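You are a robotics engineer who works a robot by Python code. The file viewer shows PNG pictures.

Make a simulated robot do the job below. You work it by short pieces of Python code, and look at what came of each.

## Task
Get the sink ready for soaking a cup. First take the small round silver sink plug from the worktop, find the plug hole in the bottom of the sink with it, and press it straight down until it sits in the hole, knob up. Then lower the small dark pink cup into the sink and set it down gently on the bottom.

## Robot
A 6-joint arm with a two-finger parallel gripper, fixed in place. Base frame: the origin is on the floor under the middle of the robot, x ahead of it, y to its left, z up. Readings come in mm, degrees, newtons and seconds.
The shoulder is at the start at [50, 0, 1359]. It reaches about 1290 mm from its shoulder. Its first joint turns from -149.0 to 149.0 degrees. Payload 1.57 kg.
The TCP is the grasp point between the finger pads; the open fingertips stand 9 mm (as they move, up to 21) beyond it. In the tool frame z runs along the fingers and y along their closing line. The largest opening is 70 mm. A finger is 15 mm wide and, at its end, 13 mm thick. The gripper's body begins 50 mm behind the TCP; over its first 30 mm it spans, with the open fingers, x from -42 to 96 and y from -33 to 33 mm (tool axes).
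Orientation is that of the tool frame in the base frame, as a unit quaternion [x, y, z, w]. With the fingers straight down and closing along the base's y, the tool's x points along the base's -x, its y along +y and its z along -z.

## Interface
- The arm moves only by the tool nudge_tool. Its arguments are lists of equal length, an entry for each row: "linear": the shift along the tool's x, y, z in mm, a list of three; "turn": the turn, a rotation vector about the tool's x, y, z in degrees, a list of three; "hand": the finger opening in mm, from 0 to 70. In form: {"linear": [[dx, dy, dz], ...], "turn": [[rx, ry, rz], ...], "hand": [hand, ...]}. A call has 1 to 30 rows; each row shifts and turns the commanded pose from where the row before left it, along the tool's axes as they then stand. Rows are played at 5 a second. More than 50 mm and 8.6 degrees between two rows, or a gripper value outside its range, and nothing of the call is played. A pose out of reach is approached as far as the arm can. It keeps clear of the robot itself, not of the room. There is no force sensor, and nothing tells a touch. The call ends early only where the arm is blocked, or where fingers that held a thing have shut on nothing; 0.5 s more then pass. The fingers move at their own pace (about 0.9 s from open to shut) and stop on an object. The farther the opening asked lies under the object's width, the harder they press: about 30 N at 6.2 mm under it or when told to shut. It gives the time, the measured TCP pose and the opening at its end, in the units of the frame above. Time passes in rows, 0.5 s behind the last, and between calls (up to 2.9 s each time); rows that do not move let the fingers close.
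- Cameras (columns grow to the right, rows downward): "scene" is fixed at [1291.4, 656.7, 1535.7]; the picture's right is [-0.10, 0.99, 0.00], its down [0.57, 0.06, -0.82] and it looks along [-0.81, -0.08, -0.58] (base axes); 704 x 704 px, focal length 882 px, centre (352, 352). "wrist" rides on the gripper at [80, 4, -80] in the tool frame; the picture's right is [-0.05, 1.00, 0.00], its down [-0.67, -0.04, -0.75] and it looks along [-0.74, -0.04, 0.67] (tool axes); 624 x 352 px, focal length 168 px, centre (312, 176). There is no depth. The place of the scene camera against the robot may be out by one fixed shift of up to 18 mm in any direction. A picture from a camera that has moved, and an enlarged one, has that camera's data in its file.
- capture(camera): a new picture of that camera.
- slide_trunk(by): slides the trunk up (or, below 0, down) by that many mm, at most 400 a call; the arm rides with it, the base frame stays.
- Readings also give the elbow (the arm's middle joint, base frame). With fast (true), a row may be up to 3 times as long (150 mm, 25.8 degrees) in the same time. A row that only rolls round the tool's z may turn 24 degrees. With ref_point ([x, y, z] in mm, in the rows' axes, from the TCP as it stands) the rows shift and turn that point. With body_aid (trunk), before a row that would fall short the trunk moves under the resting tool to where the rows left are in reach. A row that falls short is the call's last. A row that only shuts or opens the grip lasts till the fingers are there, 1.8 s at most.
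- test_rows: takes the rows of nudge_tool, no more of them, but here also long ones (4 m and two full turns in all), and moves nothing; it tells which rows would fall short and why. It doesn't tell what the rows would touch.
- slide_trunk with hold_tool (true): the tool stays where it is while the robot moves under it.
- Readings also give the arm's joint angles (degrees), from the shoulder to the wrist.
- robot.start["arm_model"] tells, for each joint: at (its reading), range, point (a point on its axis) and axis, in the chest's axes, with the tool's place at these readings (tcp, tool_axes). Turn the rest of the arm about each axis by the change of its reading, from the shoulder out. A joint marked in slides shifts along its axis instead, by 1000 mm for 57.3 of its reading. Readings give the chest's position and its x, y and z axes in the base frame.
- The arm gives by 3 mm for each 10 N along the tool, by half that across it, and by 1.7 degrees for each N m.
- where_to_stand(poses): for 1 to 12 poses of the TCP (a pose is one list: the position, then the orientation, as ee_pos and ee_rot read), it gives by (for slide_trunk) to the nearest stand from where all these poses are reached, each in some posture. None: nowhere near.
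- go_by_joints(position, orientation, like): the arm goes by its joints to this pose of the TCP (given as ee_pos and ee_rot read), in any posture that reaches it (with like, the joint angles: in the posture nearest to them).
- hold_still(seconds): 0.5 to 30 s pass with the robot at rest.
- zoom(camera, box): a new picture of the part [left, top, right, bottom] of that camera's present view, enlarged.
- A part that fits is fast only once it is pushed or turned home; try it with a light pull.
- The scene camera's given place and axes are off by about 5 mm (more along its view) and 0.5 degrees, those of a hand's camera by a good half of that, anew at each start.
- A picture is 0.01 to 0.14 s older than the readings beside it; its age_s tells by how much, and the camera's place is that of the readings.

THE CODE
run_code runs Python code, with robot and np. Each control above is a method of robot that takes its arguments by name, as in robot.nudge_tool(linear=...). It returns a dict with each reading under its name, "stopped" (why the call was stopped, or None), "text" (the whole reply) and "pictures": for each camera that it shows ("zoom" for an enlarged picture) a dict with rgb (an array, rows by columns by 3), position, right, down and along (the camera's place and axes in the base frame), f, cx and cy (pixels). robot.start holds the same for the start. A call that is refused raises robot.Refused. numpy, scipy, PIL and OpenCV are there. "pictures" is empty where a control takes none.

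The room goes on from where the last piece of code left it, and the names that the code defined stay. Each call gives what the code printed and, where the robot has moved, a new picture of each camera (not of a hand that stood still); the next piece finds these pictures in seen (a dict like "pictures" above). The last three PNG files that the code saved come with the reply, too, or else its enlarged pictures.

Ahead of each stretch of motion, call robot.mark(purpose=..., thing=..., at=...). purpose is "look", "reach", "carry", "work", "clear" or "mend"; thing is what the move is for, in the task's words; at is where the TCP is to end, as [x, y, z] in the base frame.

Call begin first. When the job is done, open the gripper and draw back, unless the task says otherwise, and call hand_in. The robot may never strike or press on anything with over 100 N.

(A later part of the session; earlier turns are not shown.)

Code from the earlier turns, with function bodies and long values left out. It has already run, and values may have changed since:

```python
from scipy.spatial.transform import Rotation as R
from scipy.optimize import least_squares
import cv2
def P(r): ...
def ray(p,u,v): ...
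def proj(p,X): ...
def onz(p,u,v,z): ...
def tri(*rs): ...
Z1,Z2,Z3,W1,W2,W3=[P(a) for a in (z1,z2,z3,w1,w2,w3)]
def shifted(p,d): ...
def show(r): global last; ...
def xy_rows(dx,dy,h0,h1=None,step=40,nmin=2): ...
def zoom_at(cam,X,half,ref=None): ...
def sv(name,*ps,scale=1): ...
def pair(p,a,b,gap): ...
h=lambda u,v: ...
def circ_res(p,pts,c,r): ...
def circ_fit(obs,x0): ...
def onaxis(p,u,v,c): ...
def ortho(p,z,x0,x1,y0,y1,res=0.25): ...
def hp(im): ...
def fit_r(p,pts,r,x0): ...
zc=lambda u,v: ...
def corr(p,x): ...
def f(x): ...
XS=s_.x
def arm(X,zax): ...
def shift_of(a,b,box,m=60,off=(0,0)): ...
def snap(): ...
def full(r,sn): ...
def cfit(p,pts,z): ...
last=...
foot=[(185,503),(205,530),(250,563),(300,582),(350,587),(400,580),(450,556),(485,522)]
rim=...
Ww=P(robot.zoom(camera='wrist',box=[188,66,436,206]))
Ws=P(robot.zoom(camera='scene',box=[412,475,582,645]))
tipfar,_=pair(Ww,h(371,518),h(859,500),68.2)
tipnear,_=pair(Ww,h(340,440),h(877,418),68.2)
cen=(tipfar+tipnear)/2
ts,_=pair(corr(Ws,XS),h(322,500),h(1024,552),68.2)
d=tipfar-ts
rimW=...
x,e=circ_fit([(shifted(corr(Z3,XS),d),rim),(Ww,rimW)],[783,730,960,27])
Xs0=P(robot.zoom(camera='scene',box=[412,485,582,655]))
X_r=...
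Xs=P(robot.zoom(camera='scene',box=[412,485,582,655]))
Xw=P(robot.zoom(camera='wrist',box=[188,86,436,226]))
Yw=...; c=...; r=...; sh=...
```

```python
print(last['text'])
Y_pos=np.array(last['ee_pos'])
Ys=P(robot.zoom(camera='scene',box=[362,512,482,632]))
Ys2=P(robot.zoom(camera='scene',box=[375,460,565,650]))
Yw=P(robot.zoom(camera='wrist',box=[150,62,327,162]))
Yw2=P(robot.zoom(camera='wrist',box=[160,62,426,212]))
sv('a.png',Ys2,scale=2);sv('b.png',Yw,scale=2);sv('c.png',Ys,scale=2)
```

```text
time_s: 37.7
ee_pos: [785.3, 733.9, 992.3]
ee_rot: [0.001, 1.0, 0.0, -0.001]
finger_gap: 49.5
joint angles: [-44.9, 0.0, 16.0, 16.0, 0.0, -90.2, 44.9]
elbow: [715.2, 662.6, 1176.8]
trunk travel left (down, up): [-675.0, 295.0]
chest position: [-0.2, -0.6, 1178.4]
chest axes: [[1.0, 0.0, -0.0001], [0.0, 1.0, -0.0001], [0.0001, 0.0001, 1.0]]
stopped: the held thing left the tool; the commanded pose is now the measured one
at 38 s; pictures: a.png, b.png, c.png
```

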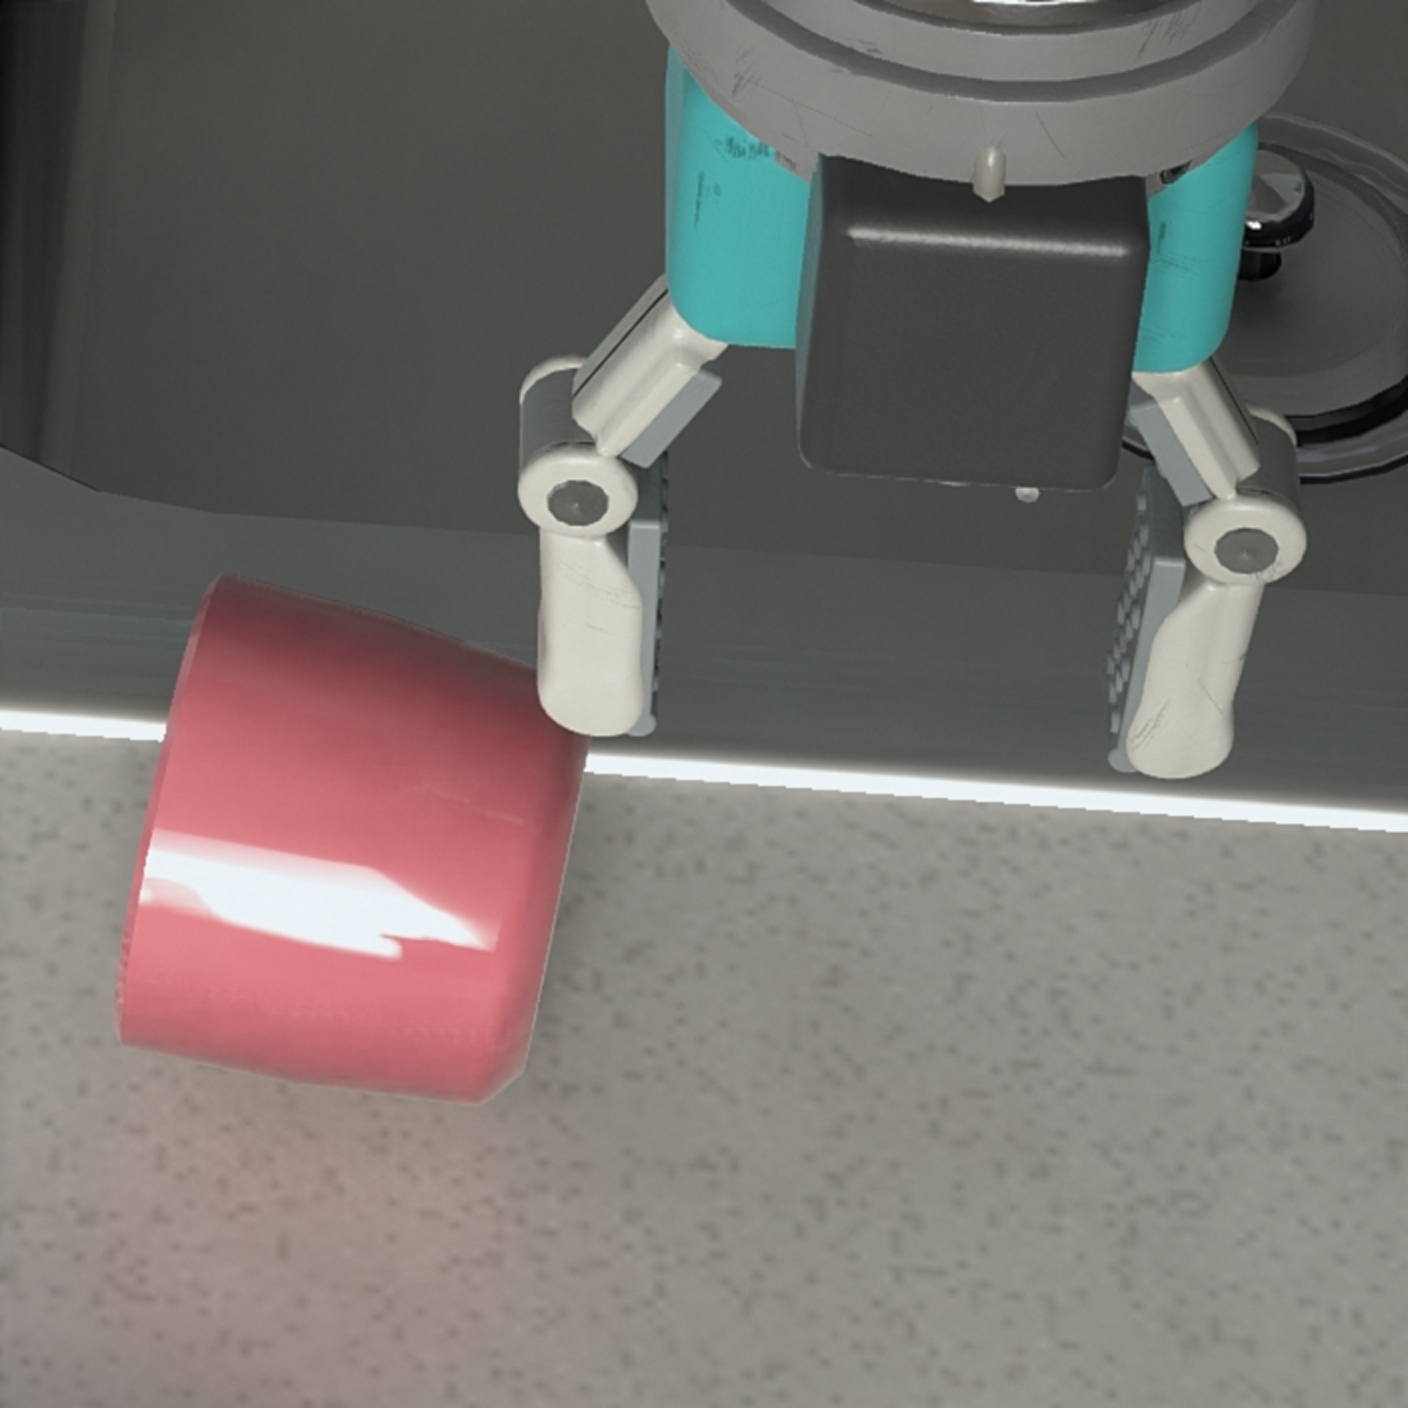

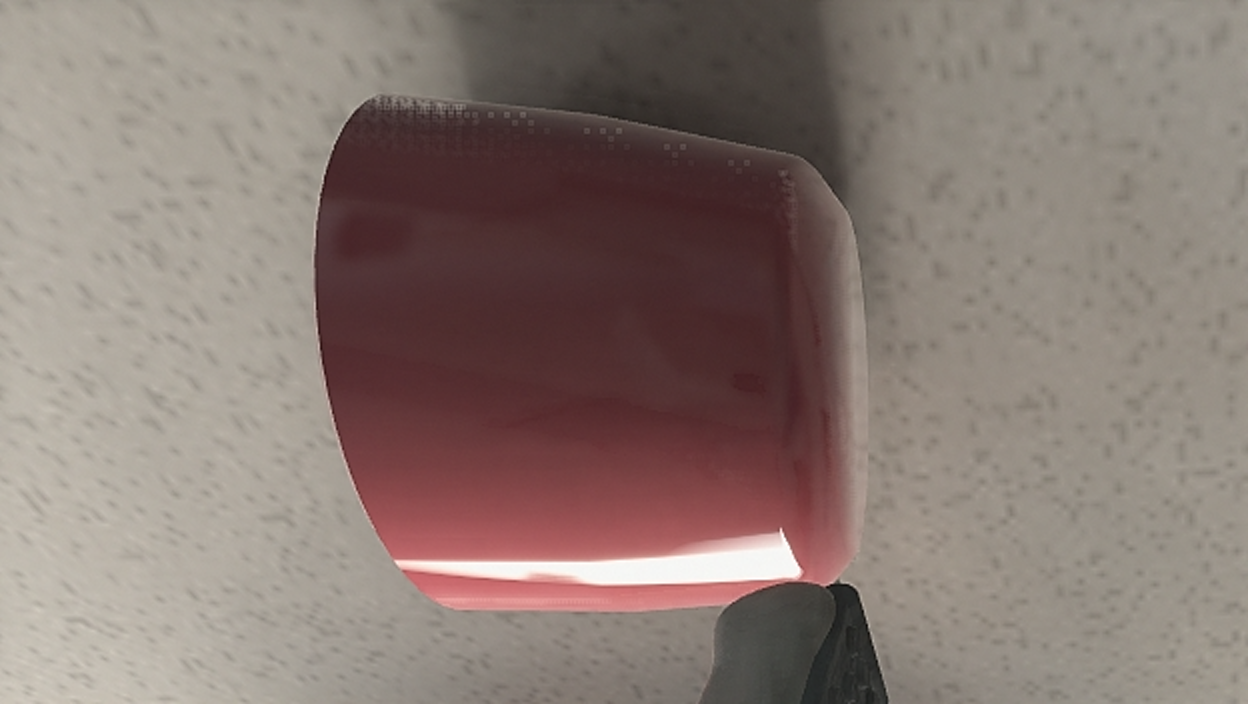

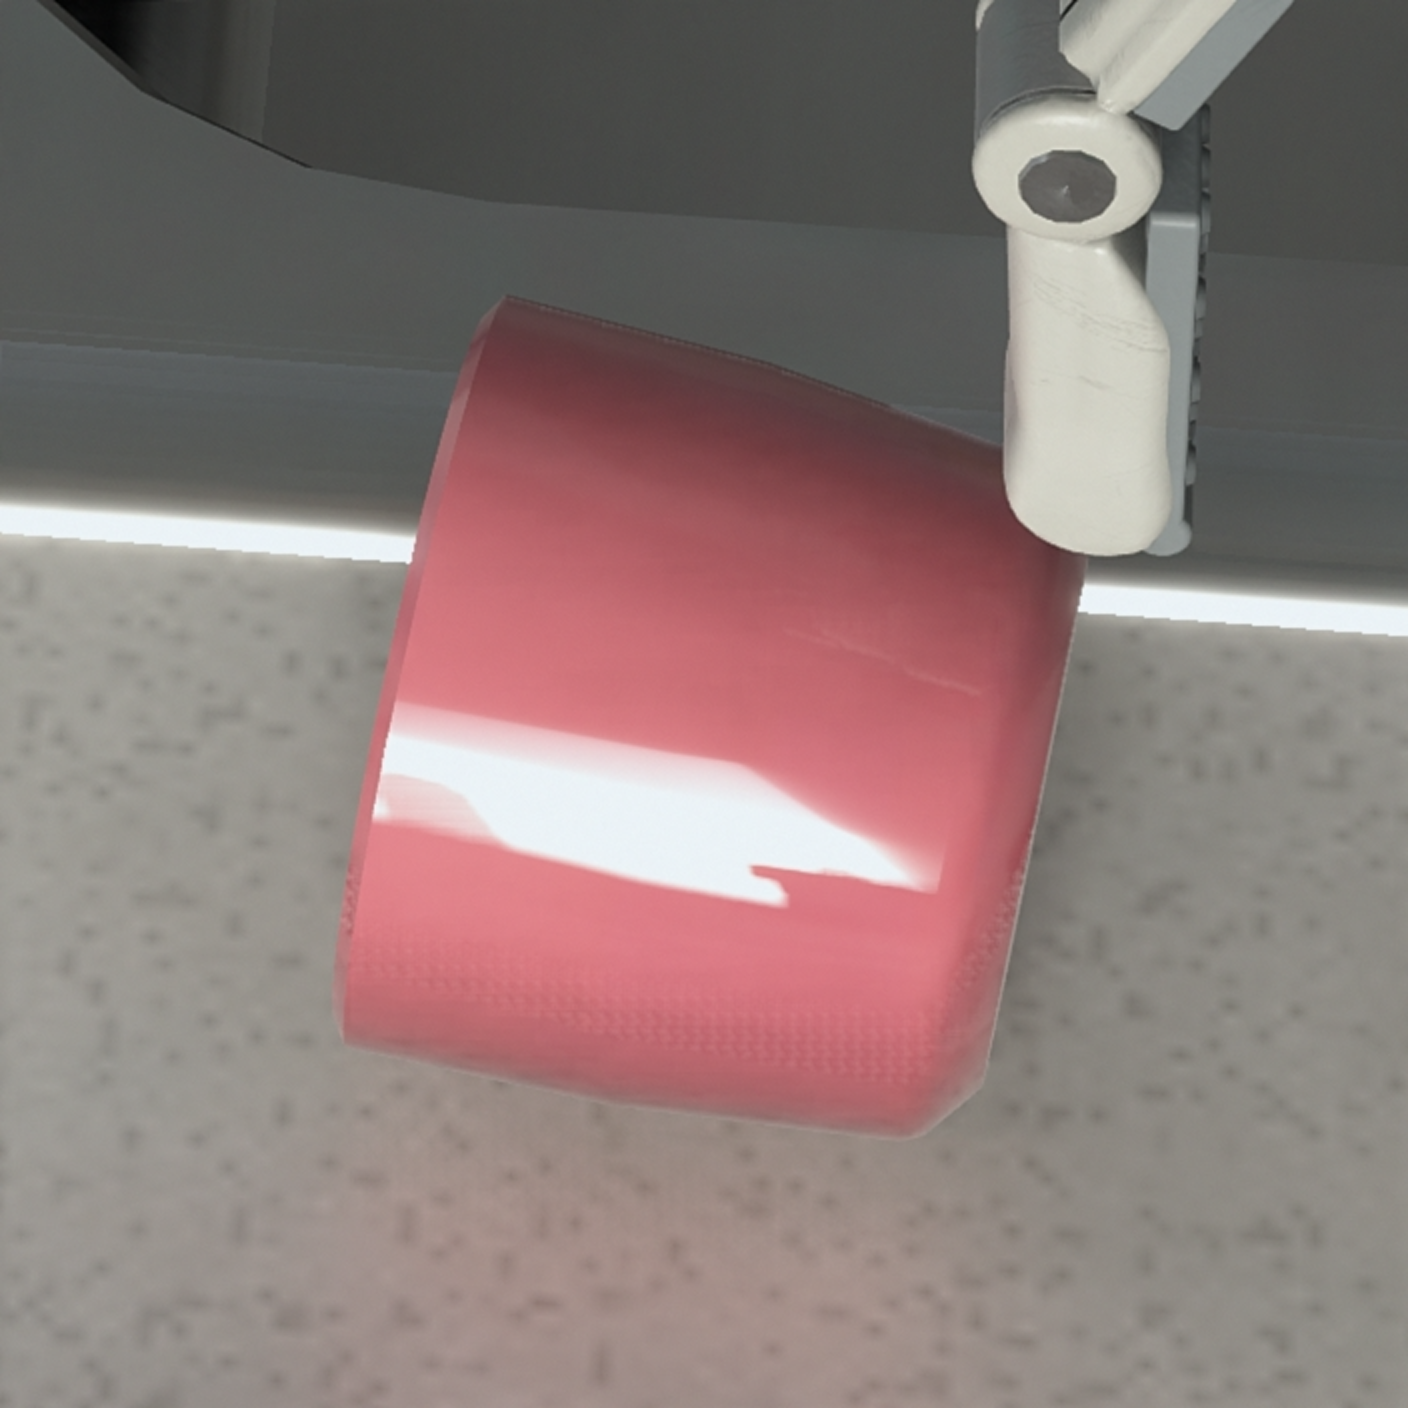

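```python
from scipy.spatial import ConvexHull
silS=np.array([h(*a) for a in [(507,296),(640,330),(770,364),(890,406),(1000,446),(1086,565),(1060,700),(1025,880),(986,1075),(945,1118),(912,1137),(760,1120),(610,1100),(470,1070),(345,1043),(335,1005),(343,910),(380,710),(420,520),(455,395),(480,325)]])
silW=np.array([h(*a) for a in [(378,95),(480,102),(600,115),(700,135),(797,157),(825,182),(850,215),(863,290),(868,400),(866,490),(858,552),(835,580),(720,606),(620,612),(530,611),(455,609),(420,592),(385,545),(345,450),(322,350),(315,260),(322,180),(345,122)]])
TCP=np.array([785.5,733.3,992.7])
# wrist camera relative to TCP (from the fingers): 
camoff=np.array([-76.0,5.9,75.5])
wq=shifted(Yw,TCP+camoff-Yw['position'])
ts,_=pair(corr(Ys2,XS),h(657,724),h(1108,760),49.5);print(ts)
lip=TCP+[7.3,0,-13.8]
dY=lip-onaxis(corr(Ys2,XS),*h(882.5,742),lip);print(dY, lip-ts)
o,dd=ray(corr(Ys2,XS),*h(882.5,742)); dY=(lip-o)-((lip-o)@dd)*dd; print(dY)
sq=shifted(corr(Ys,XS),dY)
def axis_of(yaw,pit):
    a,b=np.radians([yaw,pit]);return np.array([np.sin(a)*np.cos(b),np.cos(a)*np.cos(b),-np.sin(b)])
def cup_pts(c,a,prof,n=120):
    e1=np.cross(a,[1,0.01,0.02]);e1/=np.linalg.norm(e1);e2=np.cross(a,e1);t=np.linspace(0,2*np.pi,n,endpoint=False)
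    return np.vstack([c+a*hh+rr*(np.outer(np.cos(t),e1)+np.outer(np.sin(t),e2)) for hh,rr in prof])
def sil_res(p,X,pts):
    H=ConvexHull(proj(p,X));dep=(X.mean(0)-p['position'])@p['along']
    return (pts@H.equations[:,:2].T+H.equations[:,2]).max(1)*dep/p['f']
def prof_of(x): return [(0,x[0]-2),(1.2,x[0]),(x[1],x[2]),(x[3],x[4]),(x[5],x[6])]
def f(x):
    X=cup_pts(x[:3],axis_of(x[3],x[4]),prof_of(x[5:]))
    return np.r_[sil_res(sq,X,silS),sil_res(wq,X,silW),(x[6]-21)*.1]
s_=least_squares(f,[775,648,938,5,2,27.6,21,27.3,43,25,48,21],diff_step=None,x_scale=1);CP=s_.x;print(CP,np.std(s_.fun))
```

```text
[791.5  731.66 985.1 ]
[ 0.21  1.7  -7.4 ] [ 1.3   1.64 -6.2 ]
[ 3.87  1.24 -3.36]
[773.66 653.52 938.12   8.89   3.79  27.78  20.66  27.38  42.57  24.89
  46.85  20.47] 0.17928122684017594
at 38 s; pictures: none, as the robot has not moved
```

```python
LT=186.1
def frame(a):
    a=a/np.linalg.norm(a);y=np.array([0,0,1.])-a*a[2];y/=np.linalg.norm(y);return R.from_matrix(np.c_[np.cross(y,a),y,a])
def rows_of(Ws,Rs,hs):
    Ps=[W+Rr.apply([0,0,LT]) for W,Rr in zip(Ws,Rs)]
    lin=[Rs[i].inv().apply(Ps[i+1]-Ps[i]).tolist() for i in range(len(Ps)-1)]
    tr=[np.degrees((Rs[i].inv()*Rs[i+1]).as_rotvec()).tolist() for i in range(len(Ps)-1)]
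    print('max step',max(np.linalg.norm(lin,axis=1)),max(np.linalg.norm(tr,axis=1)))
    return dict(linear=lin,turn=tr,hand=[float(x) for x in hs[1:]]),Ps
def slerp(A,B,s): return A*R.from_rotvec((A.inv()*B).as_rotvec()*s)
ca=axis_of(CP[3],CP[4]);Rg=frame(ca)
Pg=CP[:3]+Rg.apply([0,26,0])+[0,0,0.5];Wg=Pg-ca*LT;ah=np.array([ca[0],ca[1],0]);ah/=np.linalg.norm(ah)
R0=R.from_quat(last['ee_rot']);W0_=TCP-R0.apply([0,0,LT])
W1_=Wg-ah*42;W1_[2]=W0_[2]
n=20;t=np.linspace(0,1,n+1);sm=(1-np.cos(np.pi*t))/2
rows,Ps=rows_of([W0_+(W1_-W0_)*a for a in sm],[slerp(R0,Rg,a) for a in sm],49.5+(28-49.5)*sm)
print(Pg,Wg,W0_);print(np.array(Ps)[::2])
tr_=robot.test_rows(**rows);print(tr_['text'])
if 'every row' in tr_['text']:
    robot.mark(purpose='mend',thing='small dark pink cup',at=[float(v) for v in Pg])
    r=robot.nudge_tool(**rows);show(r)
```

```text
max step 21.30243442864852 6.77144398624852
[773.93 655.22 964.56] [745.24 471.76 976.88] [ 785.87  733.3  1178.8 ]
[[ 785.5   733.3   992.7 ]
 [ 784.9   732.72  992.83]
 [ 783.28  730.94  994.62]
 [ 781.04  727.44 1001.58]
 [ 778.61  720.65 1017.31]
 [ 776.2   708.24 1042.97]
 [ 773.85  688.91 1075.94]
 [ 771.55  664.28 1110.47]
 [ 769.48  639.32 1140.07]
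 [ 767.99  620.65 1159.67]
 [ 767.44  613.72 1166.48]]
every row is in reach
{'stopped': None, 'time_s': 42.0, 'ee_pos': [768.5, 613.9, 1167.1], 'ee_rot': [0.058, 0.73, 0.679, 0.053], 'finger_gap': 29.2, 'joint angles': [-32.0, 0.0, 9.5, 9.5, 84.8, -49.2, 3.5], 'chest position': [-0.1, -0.1, 1179.9]}
at 42 s; pictures: scene, wrist
```

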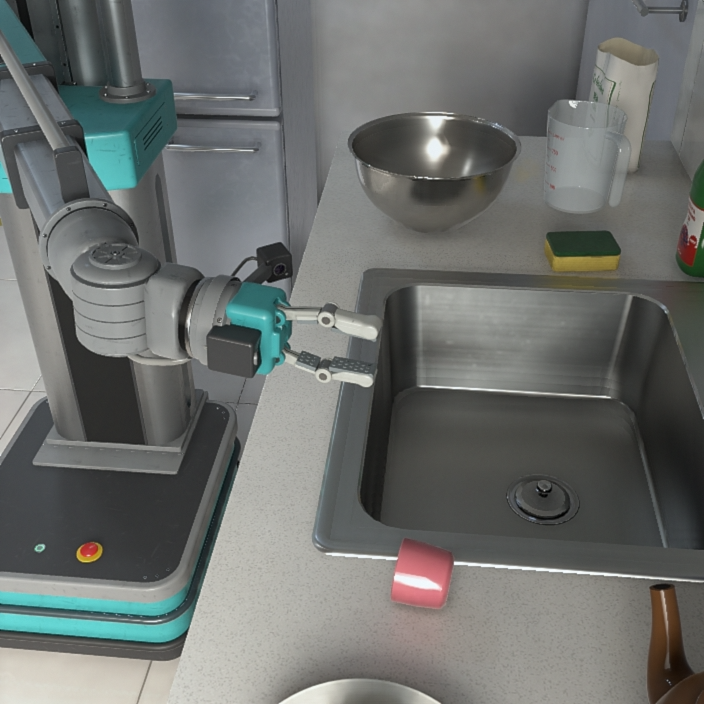

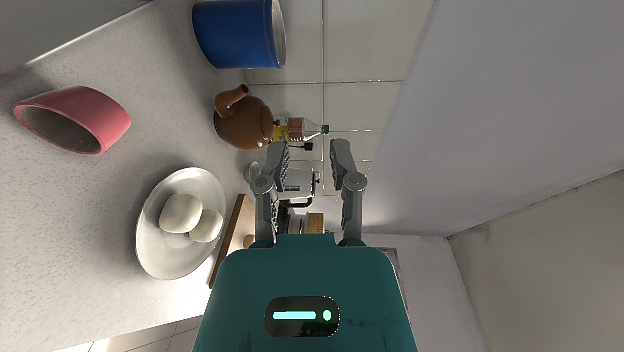

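```python
r=robot.slide_trunk(by=-202); show(r); AA_pos=np.array(r['ee_pos']);AA_R=R.from_quat(r['ee_rot'])
AAs=P(robot.zoom(camera='scene',box=[305,495,465,655]))
AAw=P(robot.zoom(camera='wrist',box=[160,70,408,210]))
sv('a.png',AAs,scale=2);sv('b.png',AAw,scale=2)
```

```text
{'stopped': None, 'time_s': 44.8, 'ee_pos': [767.5, 613.7, 964.7], 'ee_rot': [0.058, 0.73, 0.679, 0.053], 'finger_gap': 29.2, 'joint angles': [-32.0, 0.0, 9.5, 9.5, 84.8, -49.1, 3.5], 'chest position': [0.6, 0.1, 977.5]}
at 45 s; pictures: scene, wrist, a.png, b.png
```

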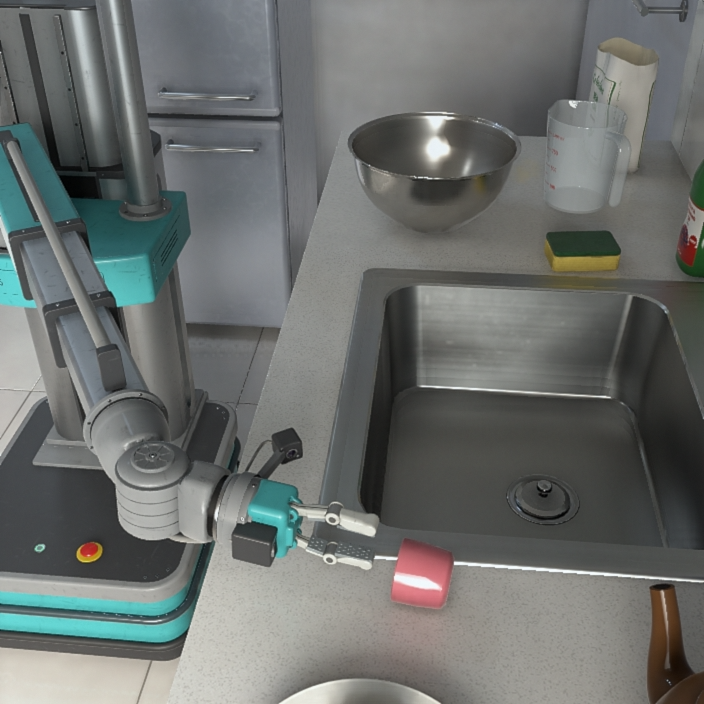

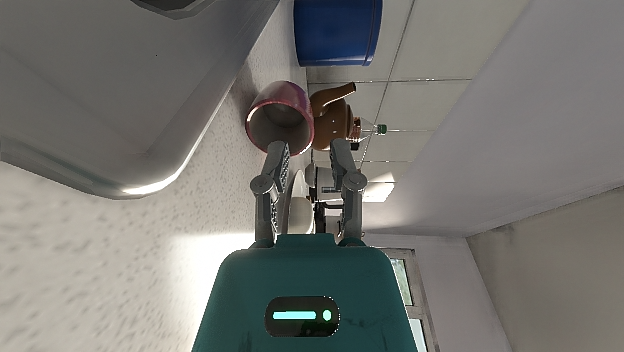

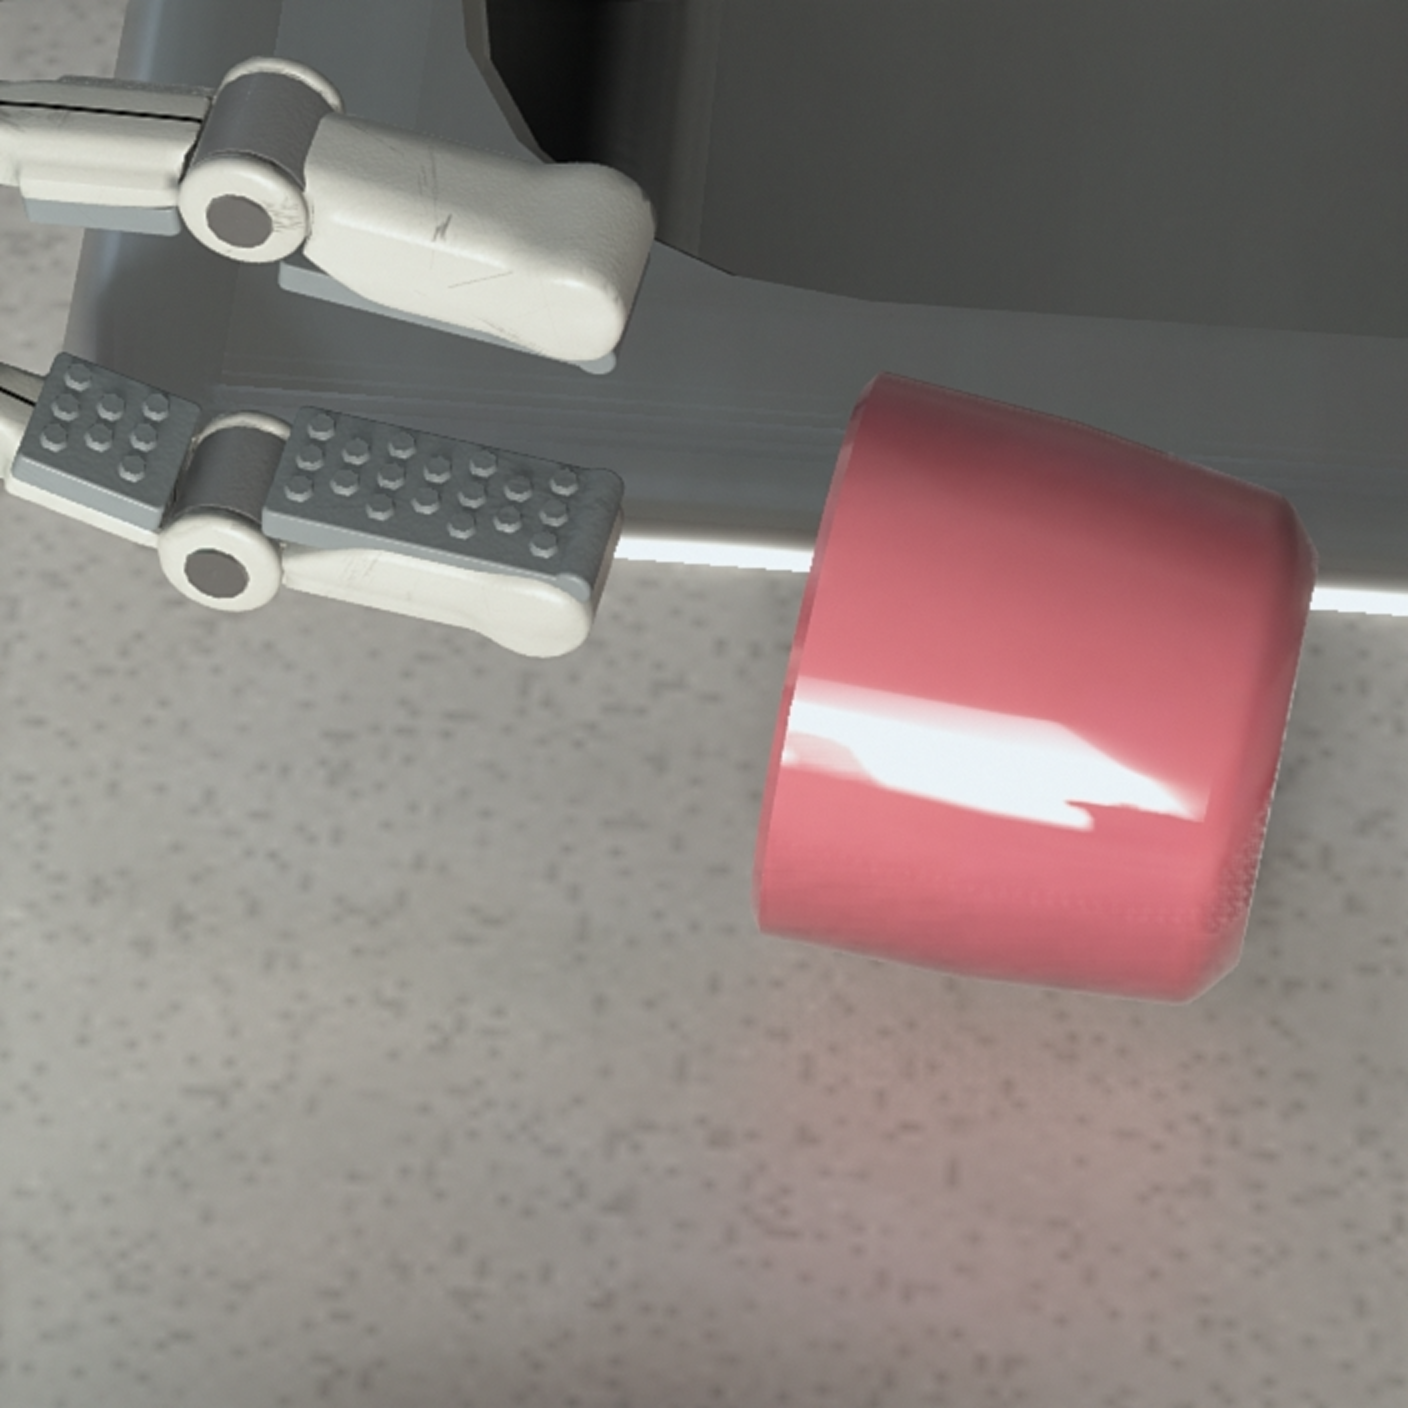

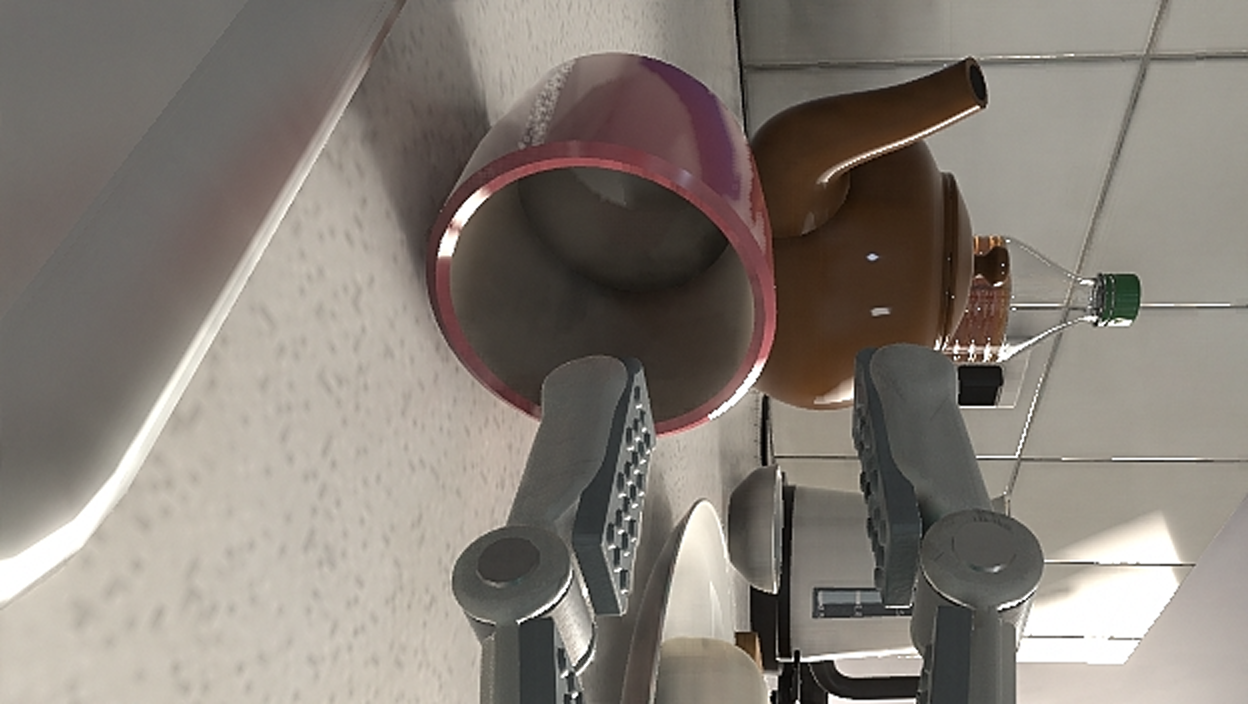

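```python
def in_tool(p,Rt):
    q=dict(p);q['position']=np.array([76.0,5.9,-75.5])
    for k in ('right','down','along'): q[k]=Rt.inv().apply(p[k])
    return q
tq=in_tool(AAw,AA_R)
print('tips',pair(tq,h(655,447),h(854,440),29.2)[0],pair(tq,h(641,364),h(856,356),29.2)[0])
rimT=[h(*a) for a in [(580,141),(640,149),(700,180),(745,225),(772,285),(773,335),(755,385),(715,419),(670,434),(530,416),(480,380),(443,328),(427,270),(438,215),(475,174),(525,149)]]
x,e=fit_r(tq,rimT,27.7,[0,-26,42]);print('rim centre in tool',x,e)
wall=AA_R.apply(x+[0,26,-1.2]);print('top wall at rim, from TCP (base)',wall)
inT=[h(*a) for a in [(590,166),(650,177),(700,205),(738,255),(754,315),(740,370),(700,410),(520,392),(475,350),(451,285),(462,230),(505,186)]]
print(least_squares(lambda y:circ_res(tq,inT,[y[0],y[1],x[2]],y[2]),[0,-26,24]).x)
print('scene check',proj(shifted(corr(AAs,XS),dY),[AA_pos+AA_R.apply([-8,sg*25.2,-17]) for sg in (1,-1)])*2,'seen (238,220),(217,573)')
```

```text
tips [-7.21  0.1  16.78] [ 6.58  0.16 18.33]
rim centre in tool [ -1.01 -23.76  42.99] 0.261104553407292
top wall at rim, from TCP (base) [ 7.55 41.17 -0.79]
[ -1.04 -23.69  24.3 ]
scene check [[246.9  226.54]
 [220.84 575.08]] seen (238,220),(217,573)
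at 45 s; pictures: none, as the robot has not moved
```

```python
Wa=AA_pos-AA_R.apply([0,0,LT]);Wb=Wa+np.array([7.6,41.6,0])
n=6;t=np.linspace(0,1,n+1);sm=(1-np.cos(np.pi*t))/2
rows,Ps=rows_of([Wa+(Wb-Wa)*a for a in sm],[AA_R]*(n+1),[28,28,28,28,24,20,16])
robot.mark(purpose='mend',thing='small dark pink cup',at=[float(v) for v in Ps[-1]])
r=robot.nudge_tool(**rows);show(r)
ABs=P(robot.zoom(camera='scene',box=[335,495,465,625]))
ABw=P(robot.zoom(camera='wrist',box=[160,85,408,225]))
sh,c=shift_of(Ys,P(robot.zoom(camera='scene',box=[362,512,482,632])),(150,440,540,590));print('cup moved px',sh,c)
if np.hypot(*sh)<10:
    r=robot.nudge_tool(linear=[[0,0,0]]*3,turn=[[0,0,0]]*3,hand=[0,0,0]);show(r)
ACs=P(robot.zoom(camera='scene',box=[335,495,465,625]))
ACw=P(robot.zoom(camera='wrist',box=[160,85,408,225]))
sv('a.png',np.hstack([ABs['rgb'],ACs['rgb']]));sv('b.png',ABw,ACw,scale=2)
```

```text
max step 10.572133181151276 0.0
{'stopped': None, 'time_s': 46.5, 'ee_pos': [775.8, 655.3, 965.2], 'ee_rot': [0.058, 0.73, 0.679, 0.053], 'finger_gap': 16.0, 'joint angles': [-34.1, 0.0, 10.3, 10.3, 84.6, -47.0, 3.8], 'chest position': [0.6, 0.0, 977.5]}
cup moved px [0.01 0.08] 0.9944749
{'stopped': None, 'time_s': 47.6, 'ee_pos': [775.9, 655.4, 964.8], 'ee_rot': [0.059, 0.73, 0.679, 0.052], 'finger_gap': 5.0, 'joint angles': [-34.1, 0.0, 10.3, 10.3, 84.5, -47.0, 3.9], 'chest position': [0.7, 0.1, 977.5]}
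at 48 s; pictures: scene, wrist, a.png, b.png
```

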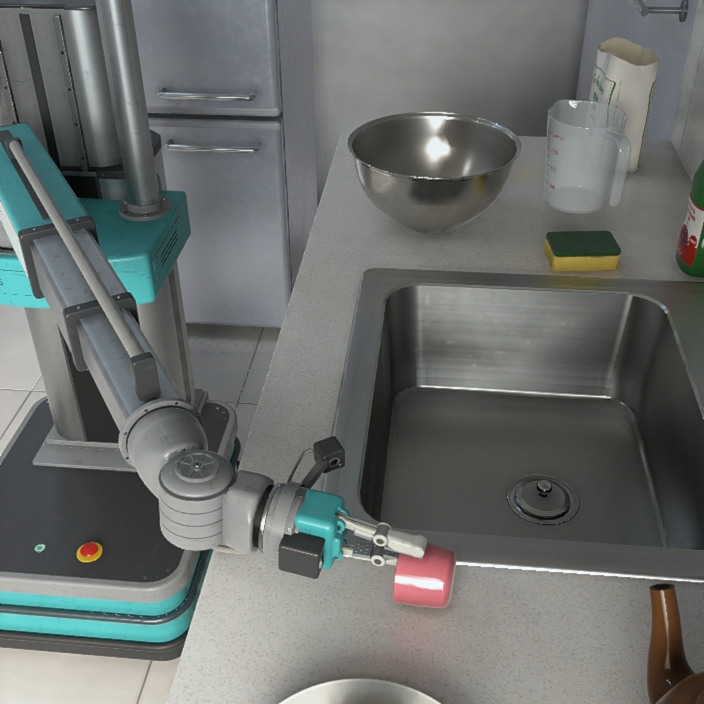

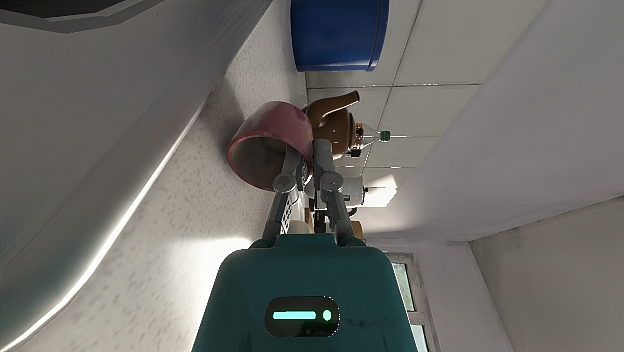

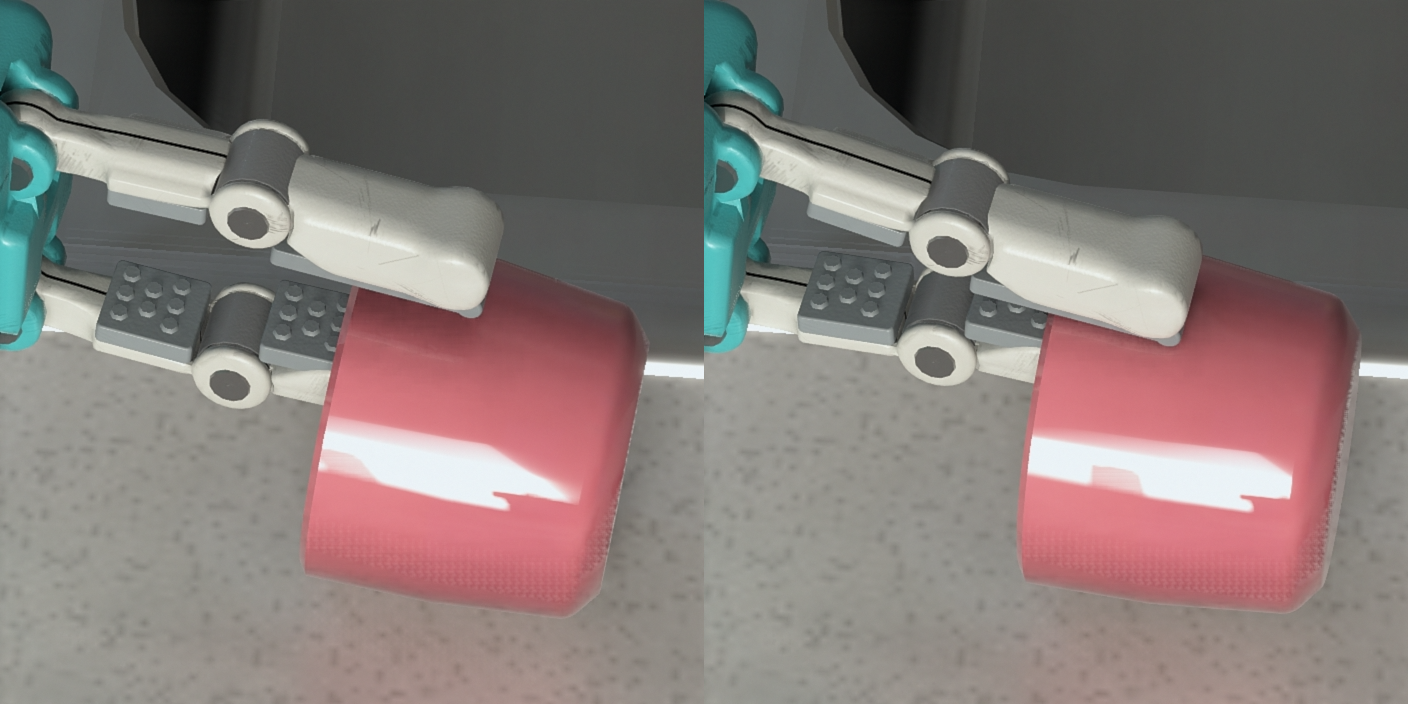

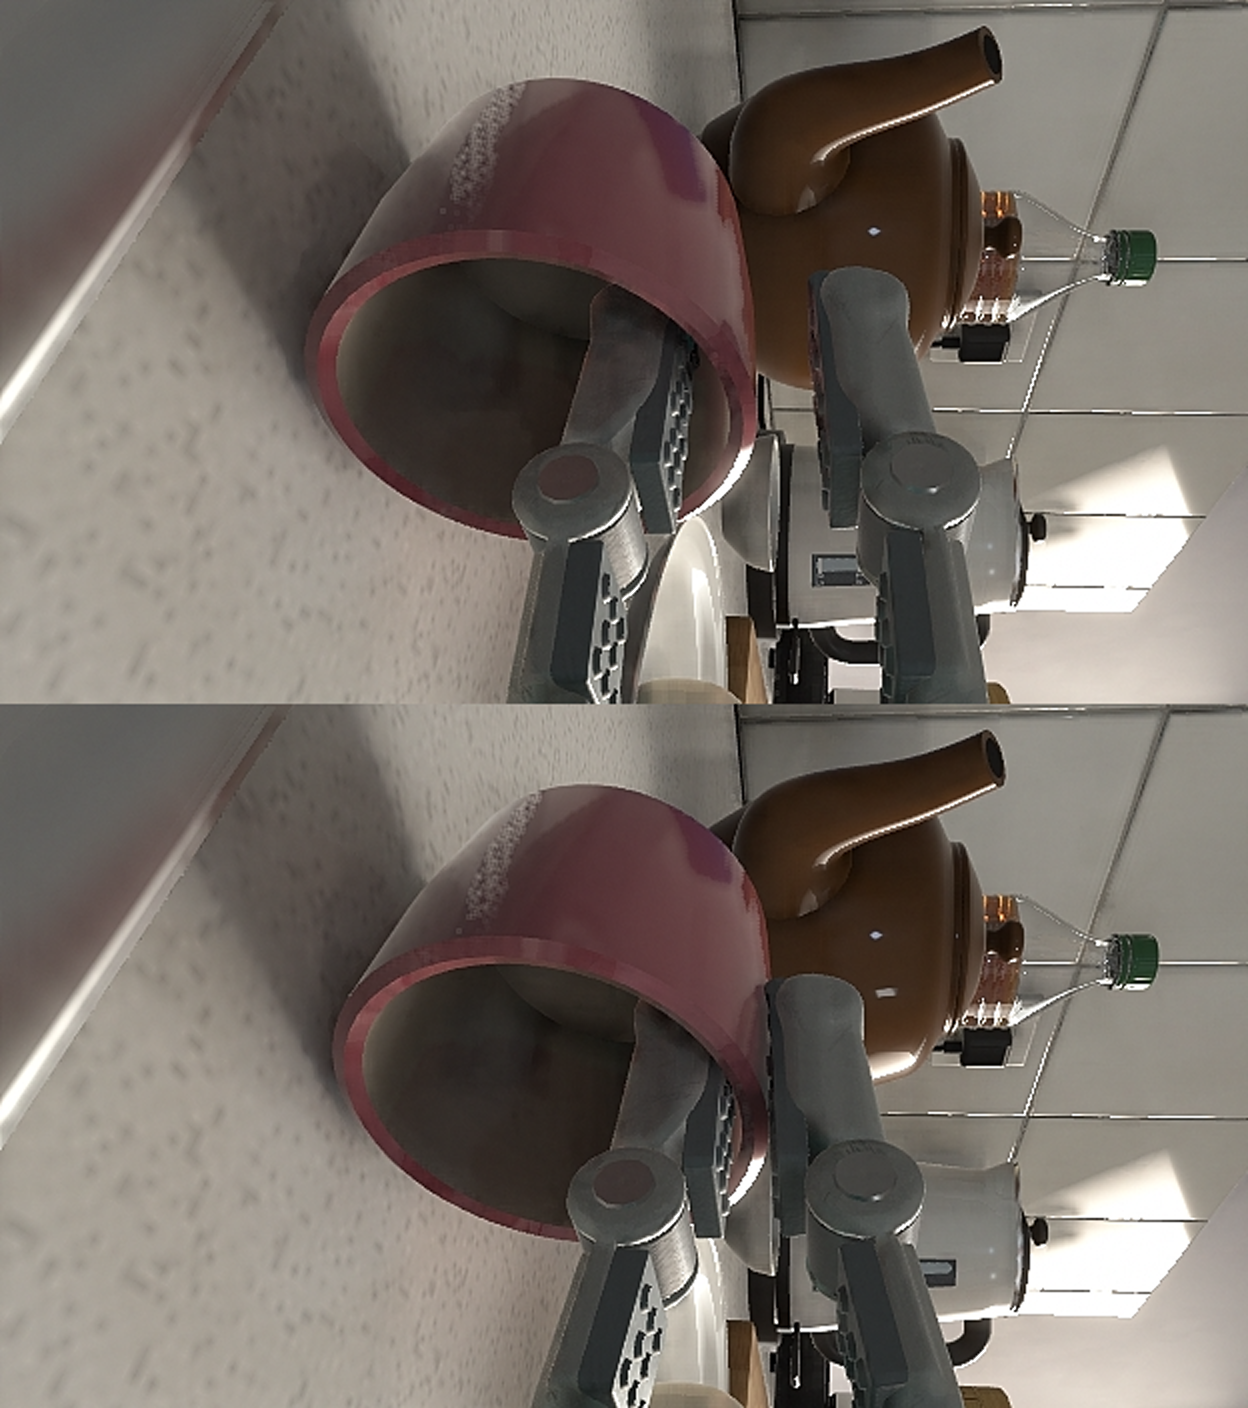

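```python
robot.mark(purpose='carry',thing='small dark pink cup',at=[395,765,787])
r=robot.slide_trunk(by=50); show(r); AD_pos=np.array(r['ee_pos']);AD_R=R.from_quat(r['ee_rot'])
ADs=P(robot.zoom(camera='scene',box=[360,465,480,585]))
ADw=P(robot.zoom(camera='wrist',box=[160,85,408,225]))
def pink(p):
    im=p['rgb'].astype(np.float32);im=cv2.GaussianBlur(im,(0,0),0.8);r_,g_,b_=im[...,0],im[...,1],im[...,2]
    return ((r_-g_)/(r_+g_+10)>0.09)&(b_>0.93*g_)
for p in (ACw,ADw):
    m=pink(p);m[:,395:]=0;m[:,:150]=0;ys,xs=np.nonzero(m);print(xs.min(),xs.max(),ys.min(),ys.max())
sv('a.png',ADs,scale=2);sv('b.png',ADw,scale=2)
```

```text
{'stopped': None, 'time_s': 48.8, 'ee_pos': [773.9, 655.8, 1014.3], 'ee_rot': [0.059, 0.729, 0.679, 0.052], 'finger_gap': 5.0, 'joint angles': [-34.1, 0.0, 10.3, 10.3, 84.6, -47.1, 3.9], 'chest position': [0.6, 0.4, 1028.9]}
165 385 42 268
166 383 40 267
at 49 s; pictures: scene, wrist, a.png, b.png
```

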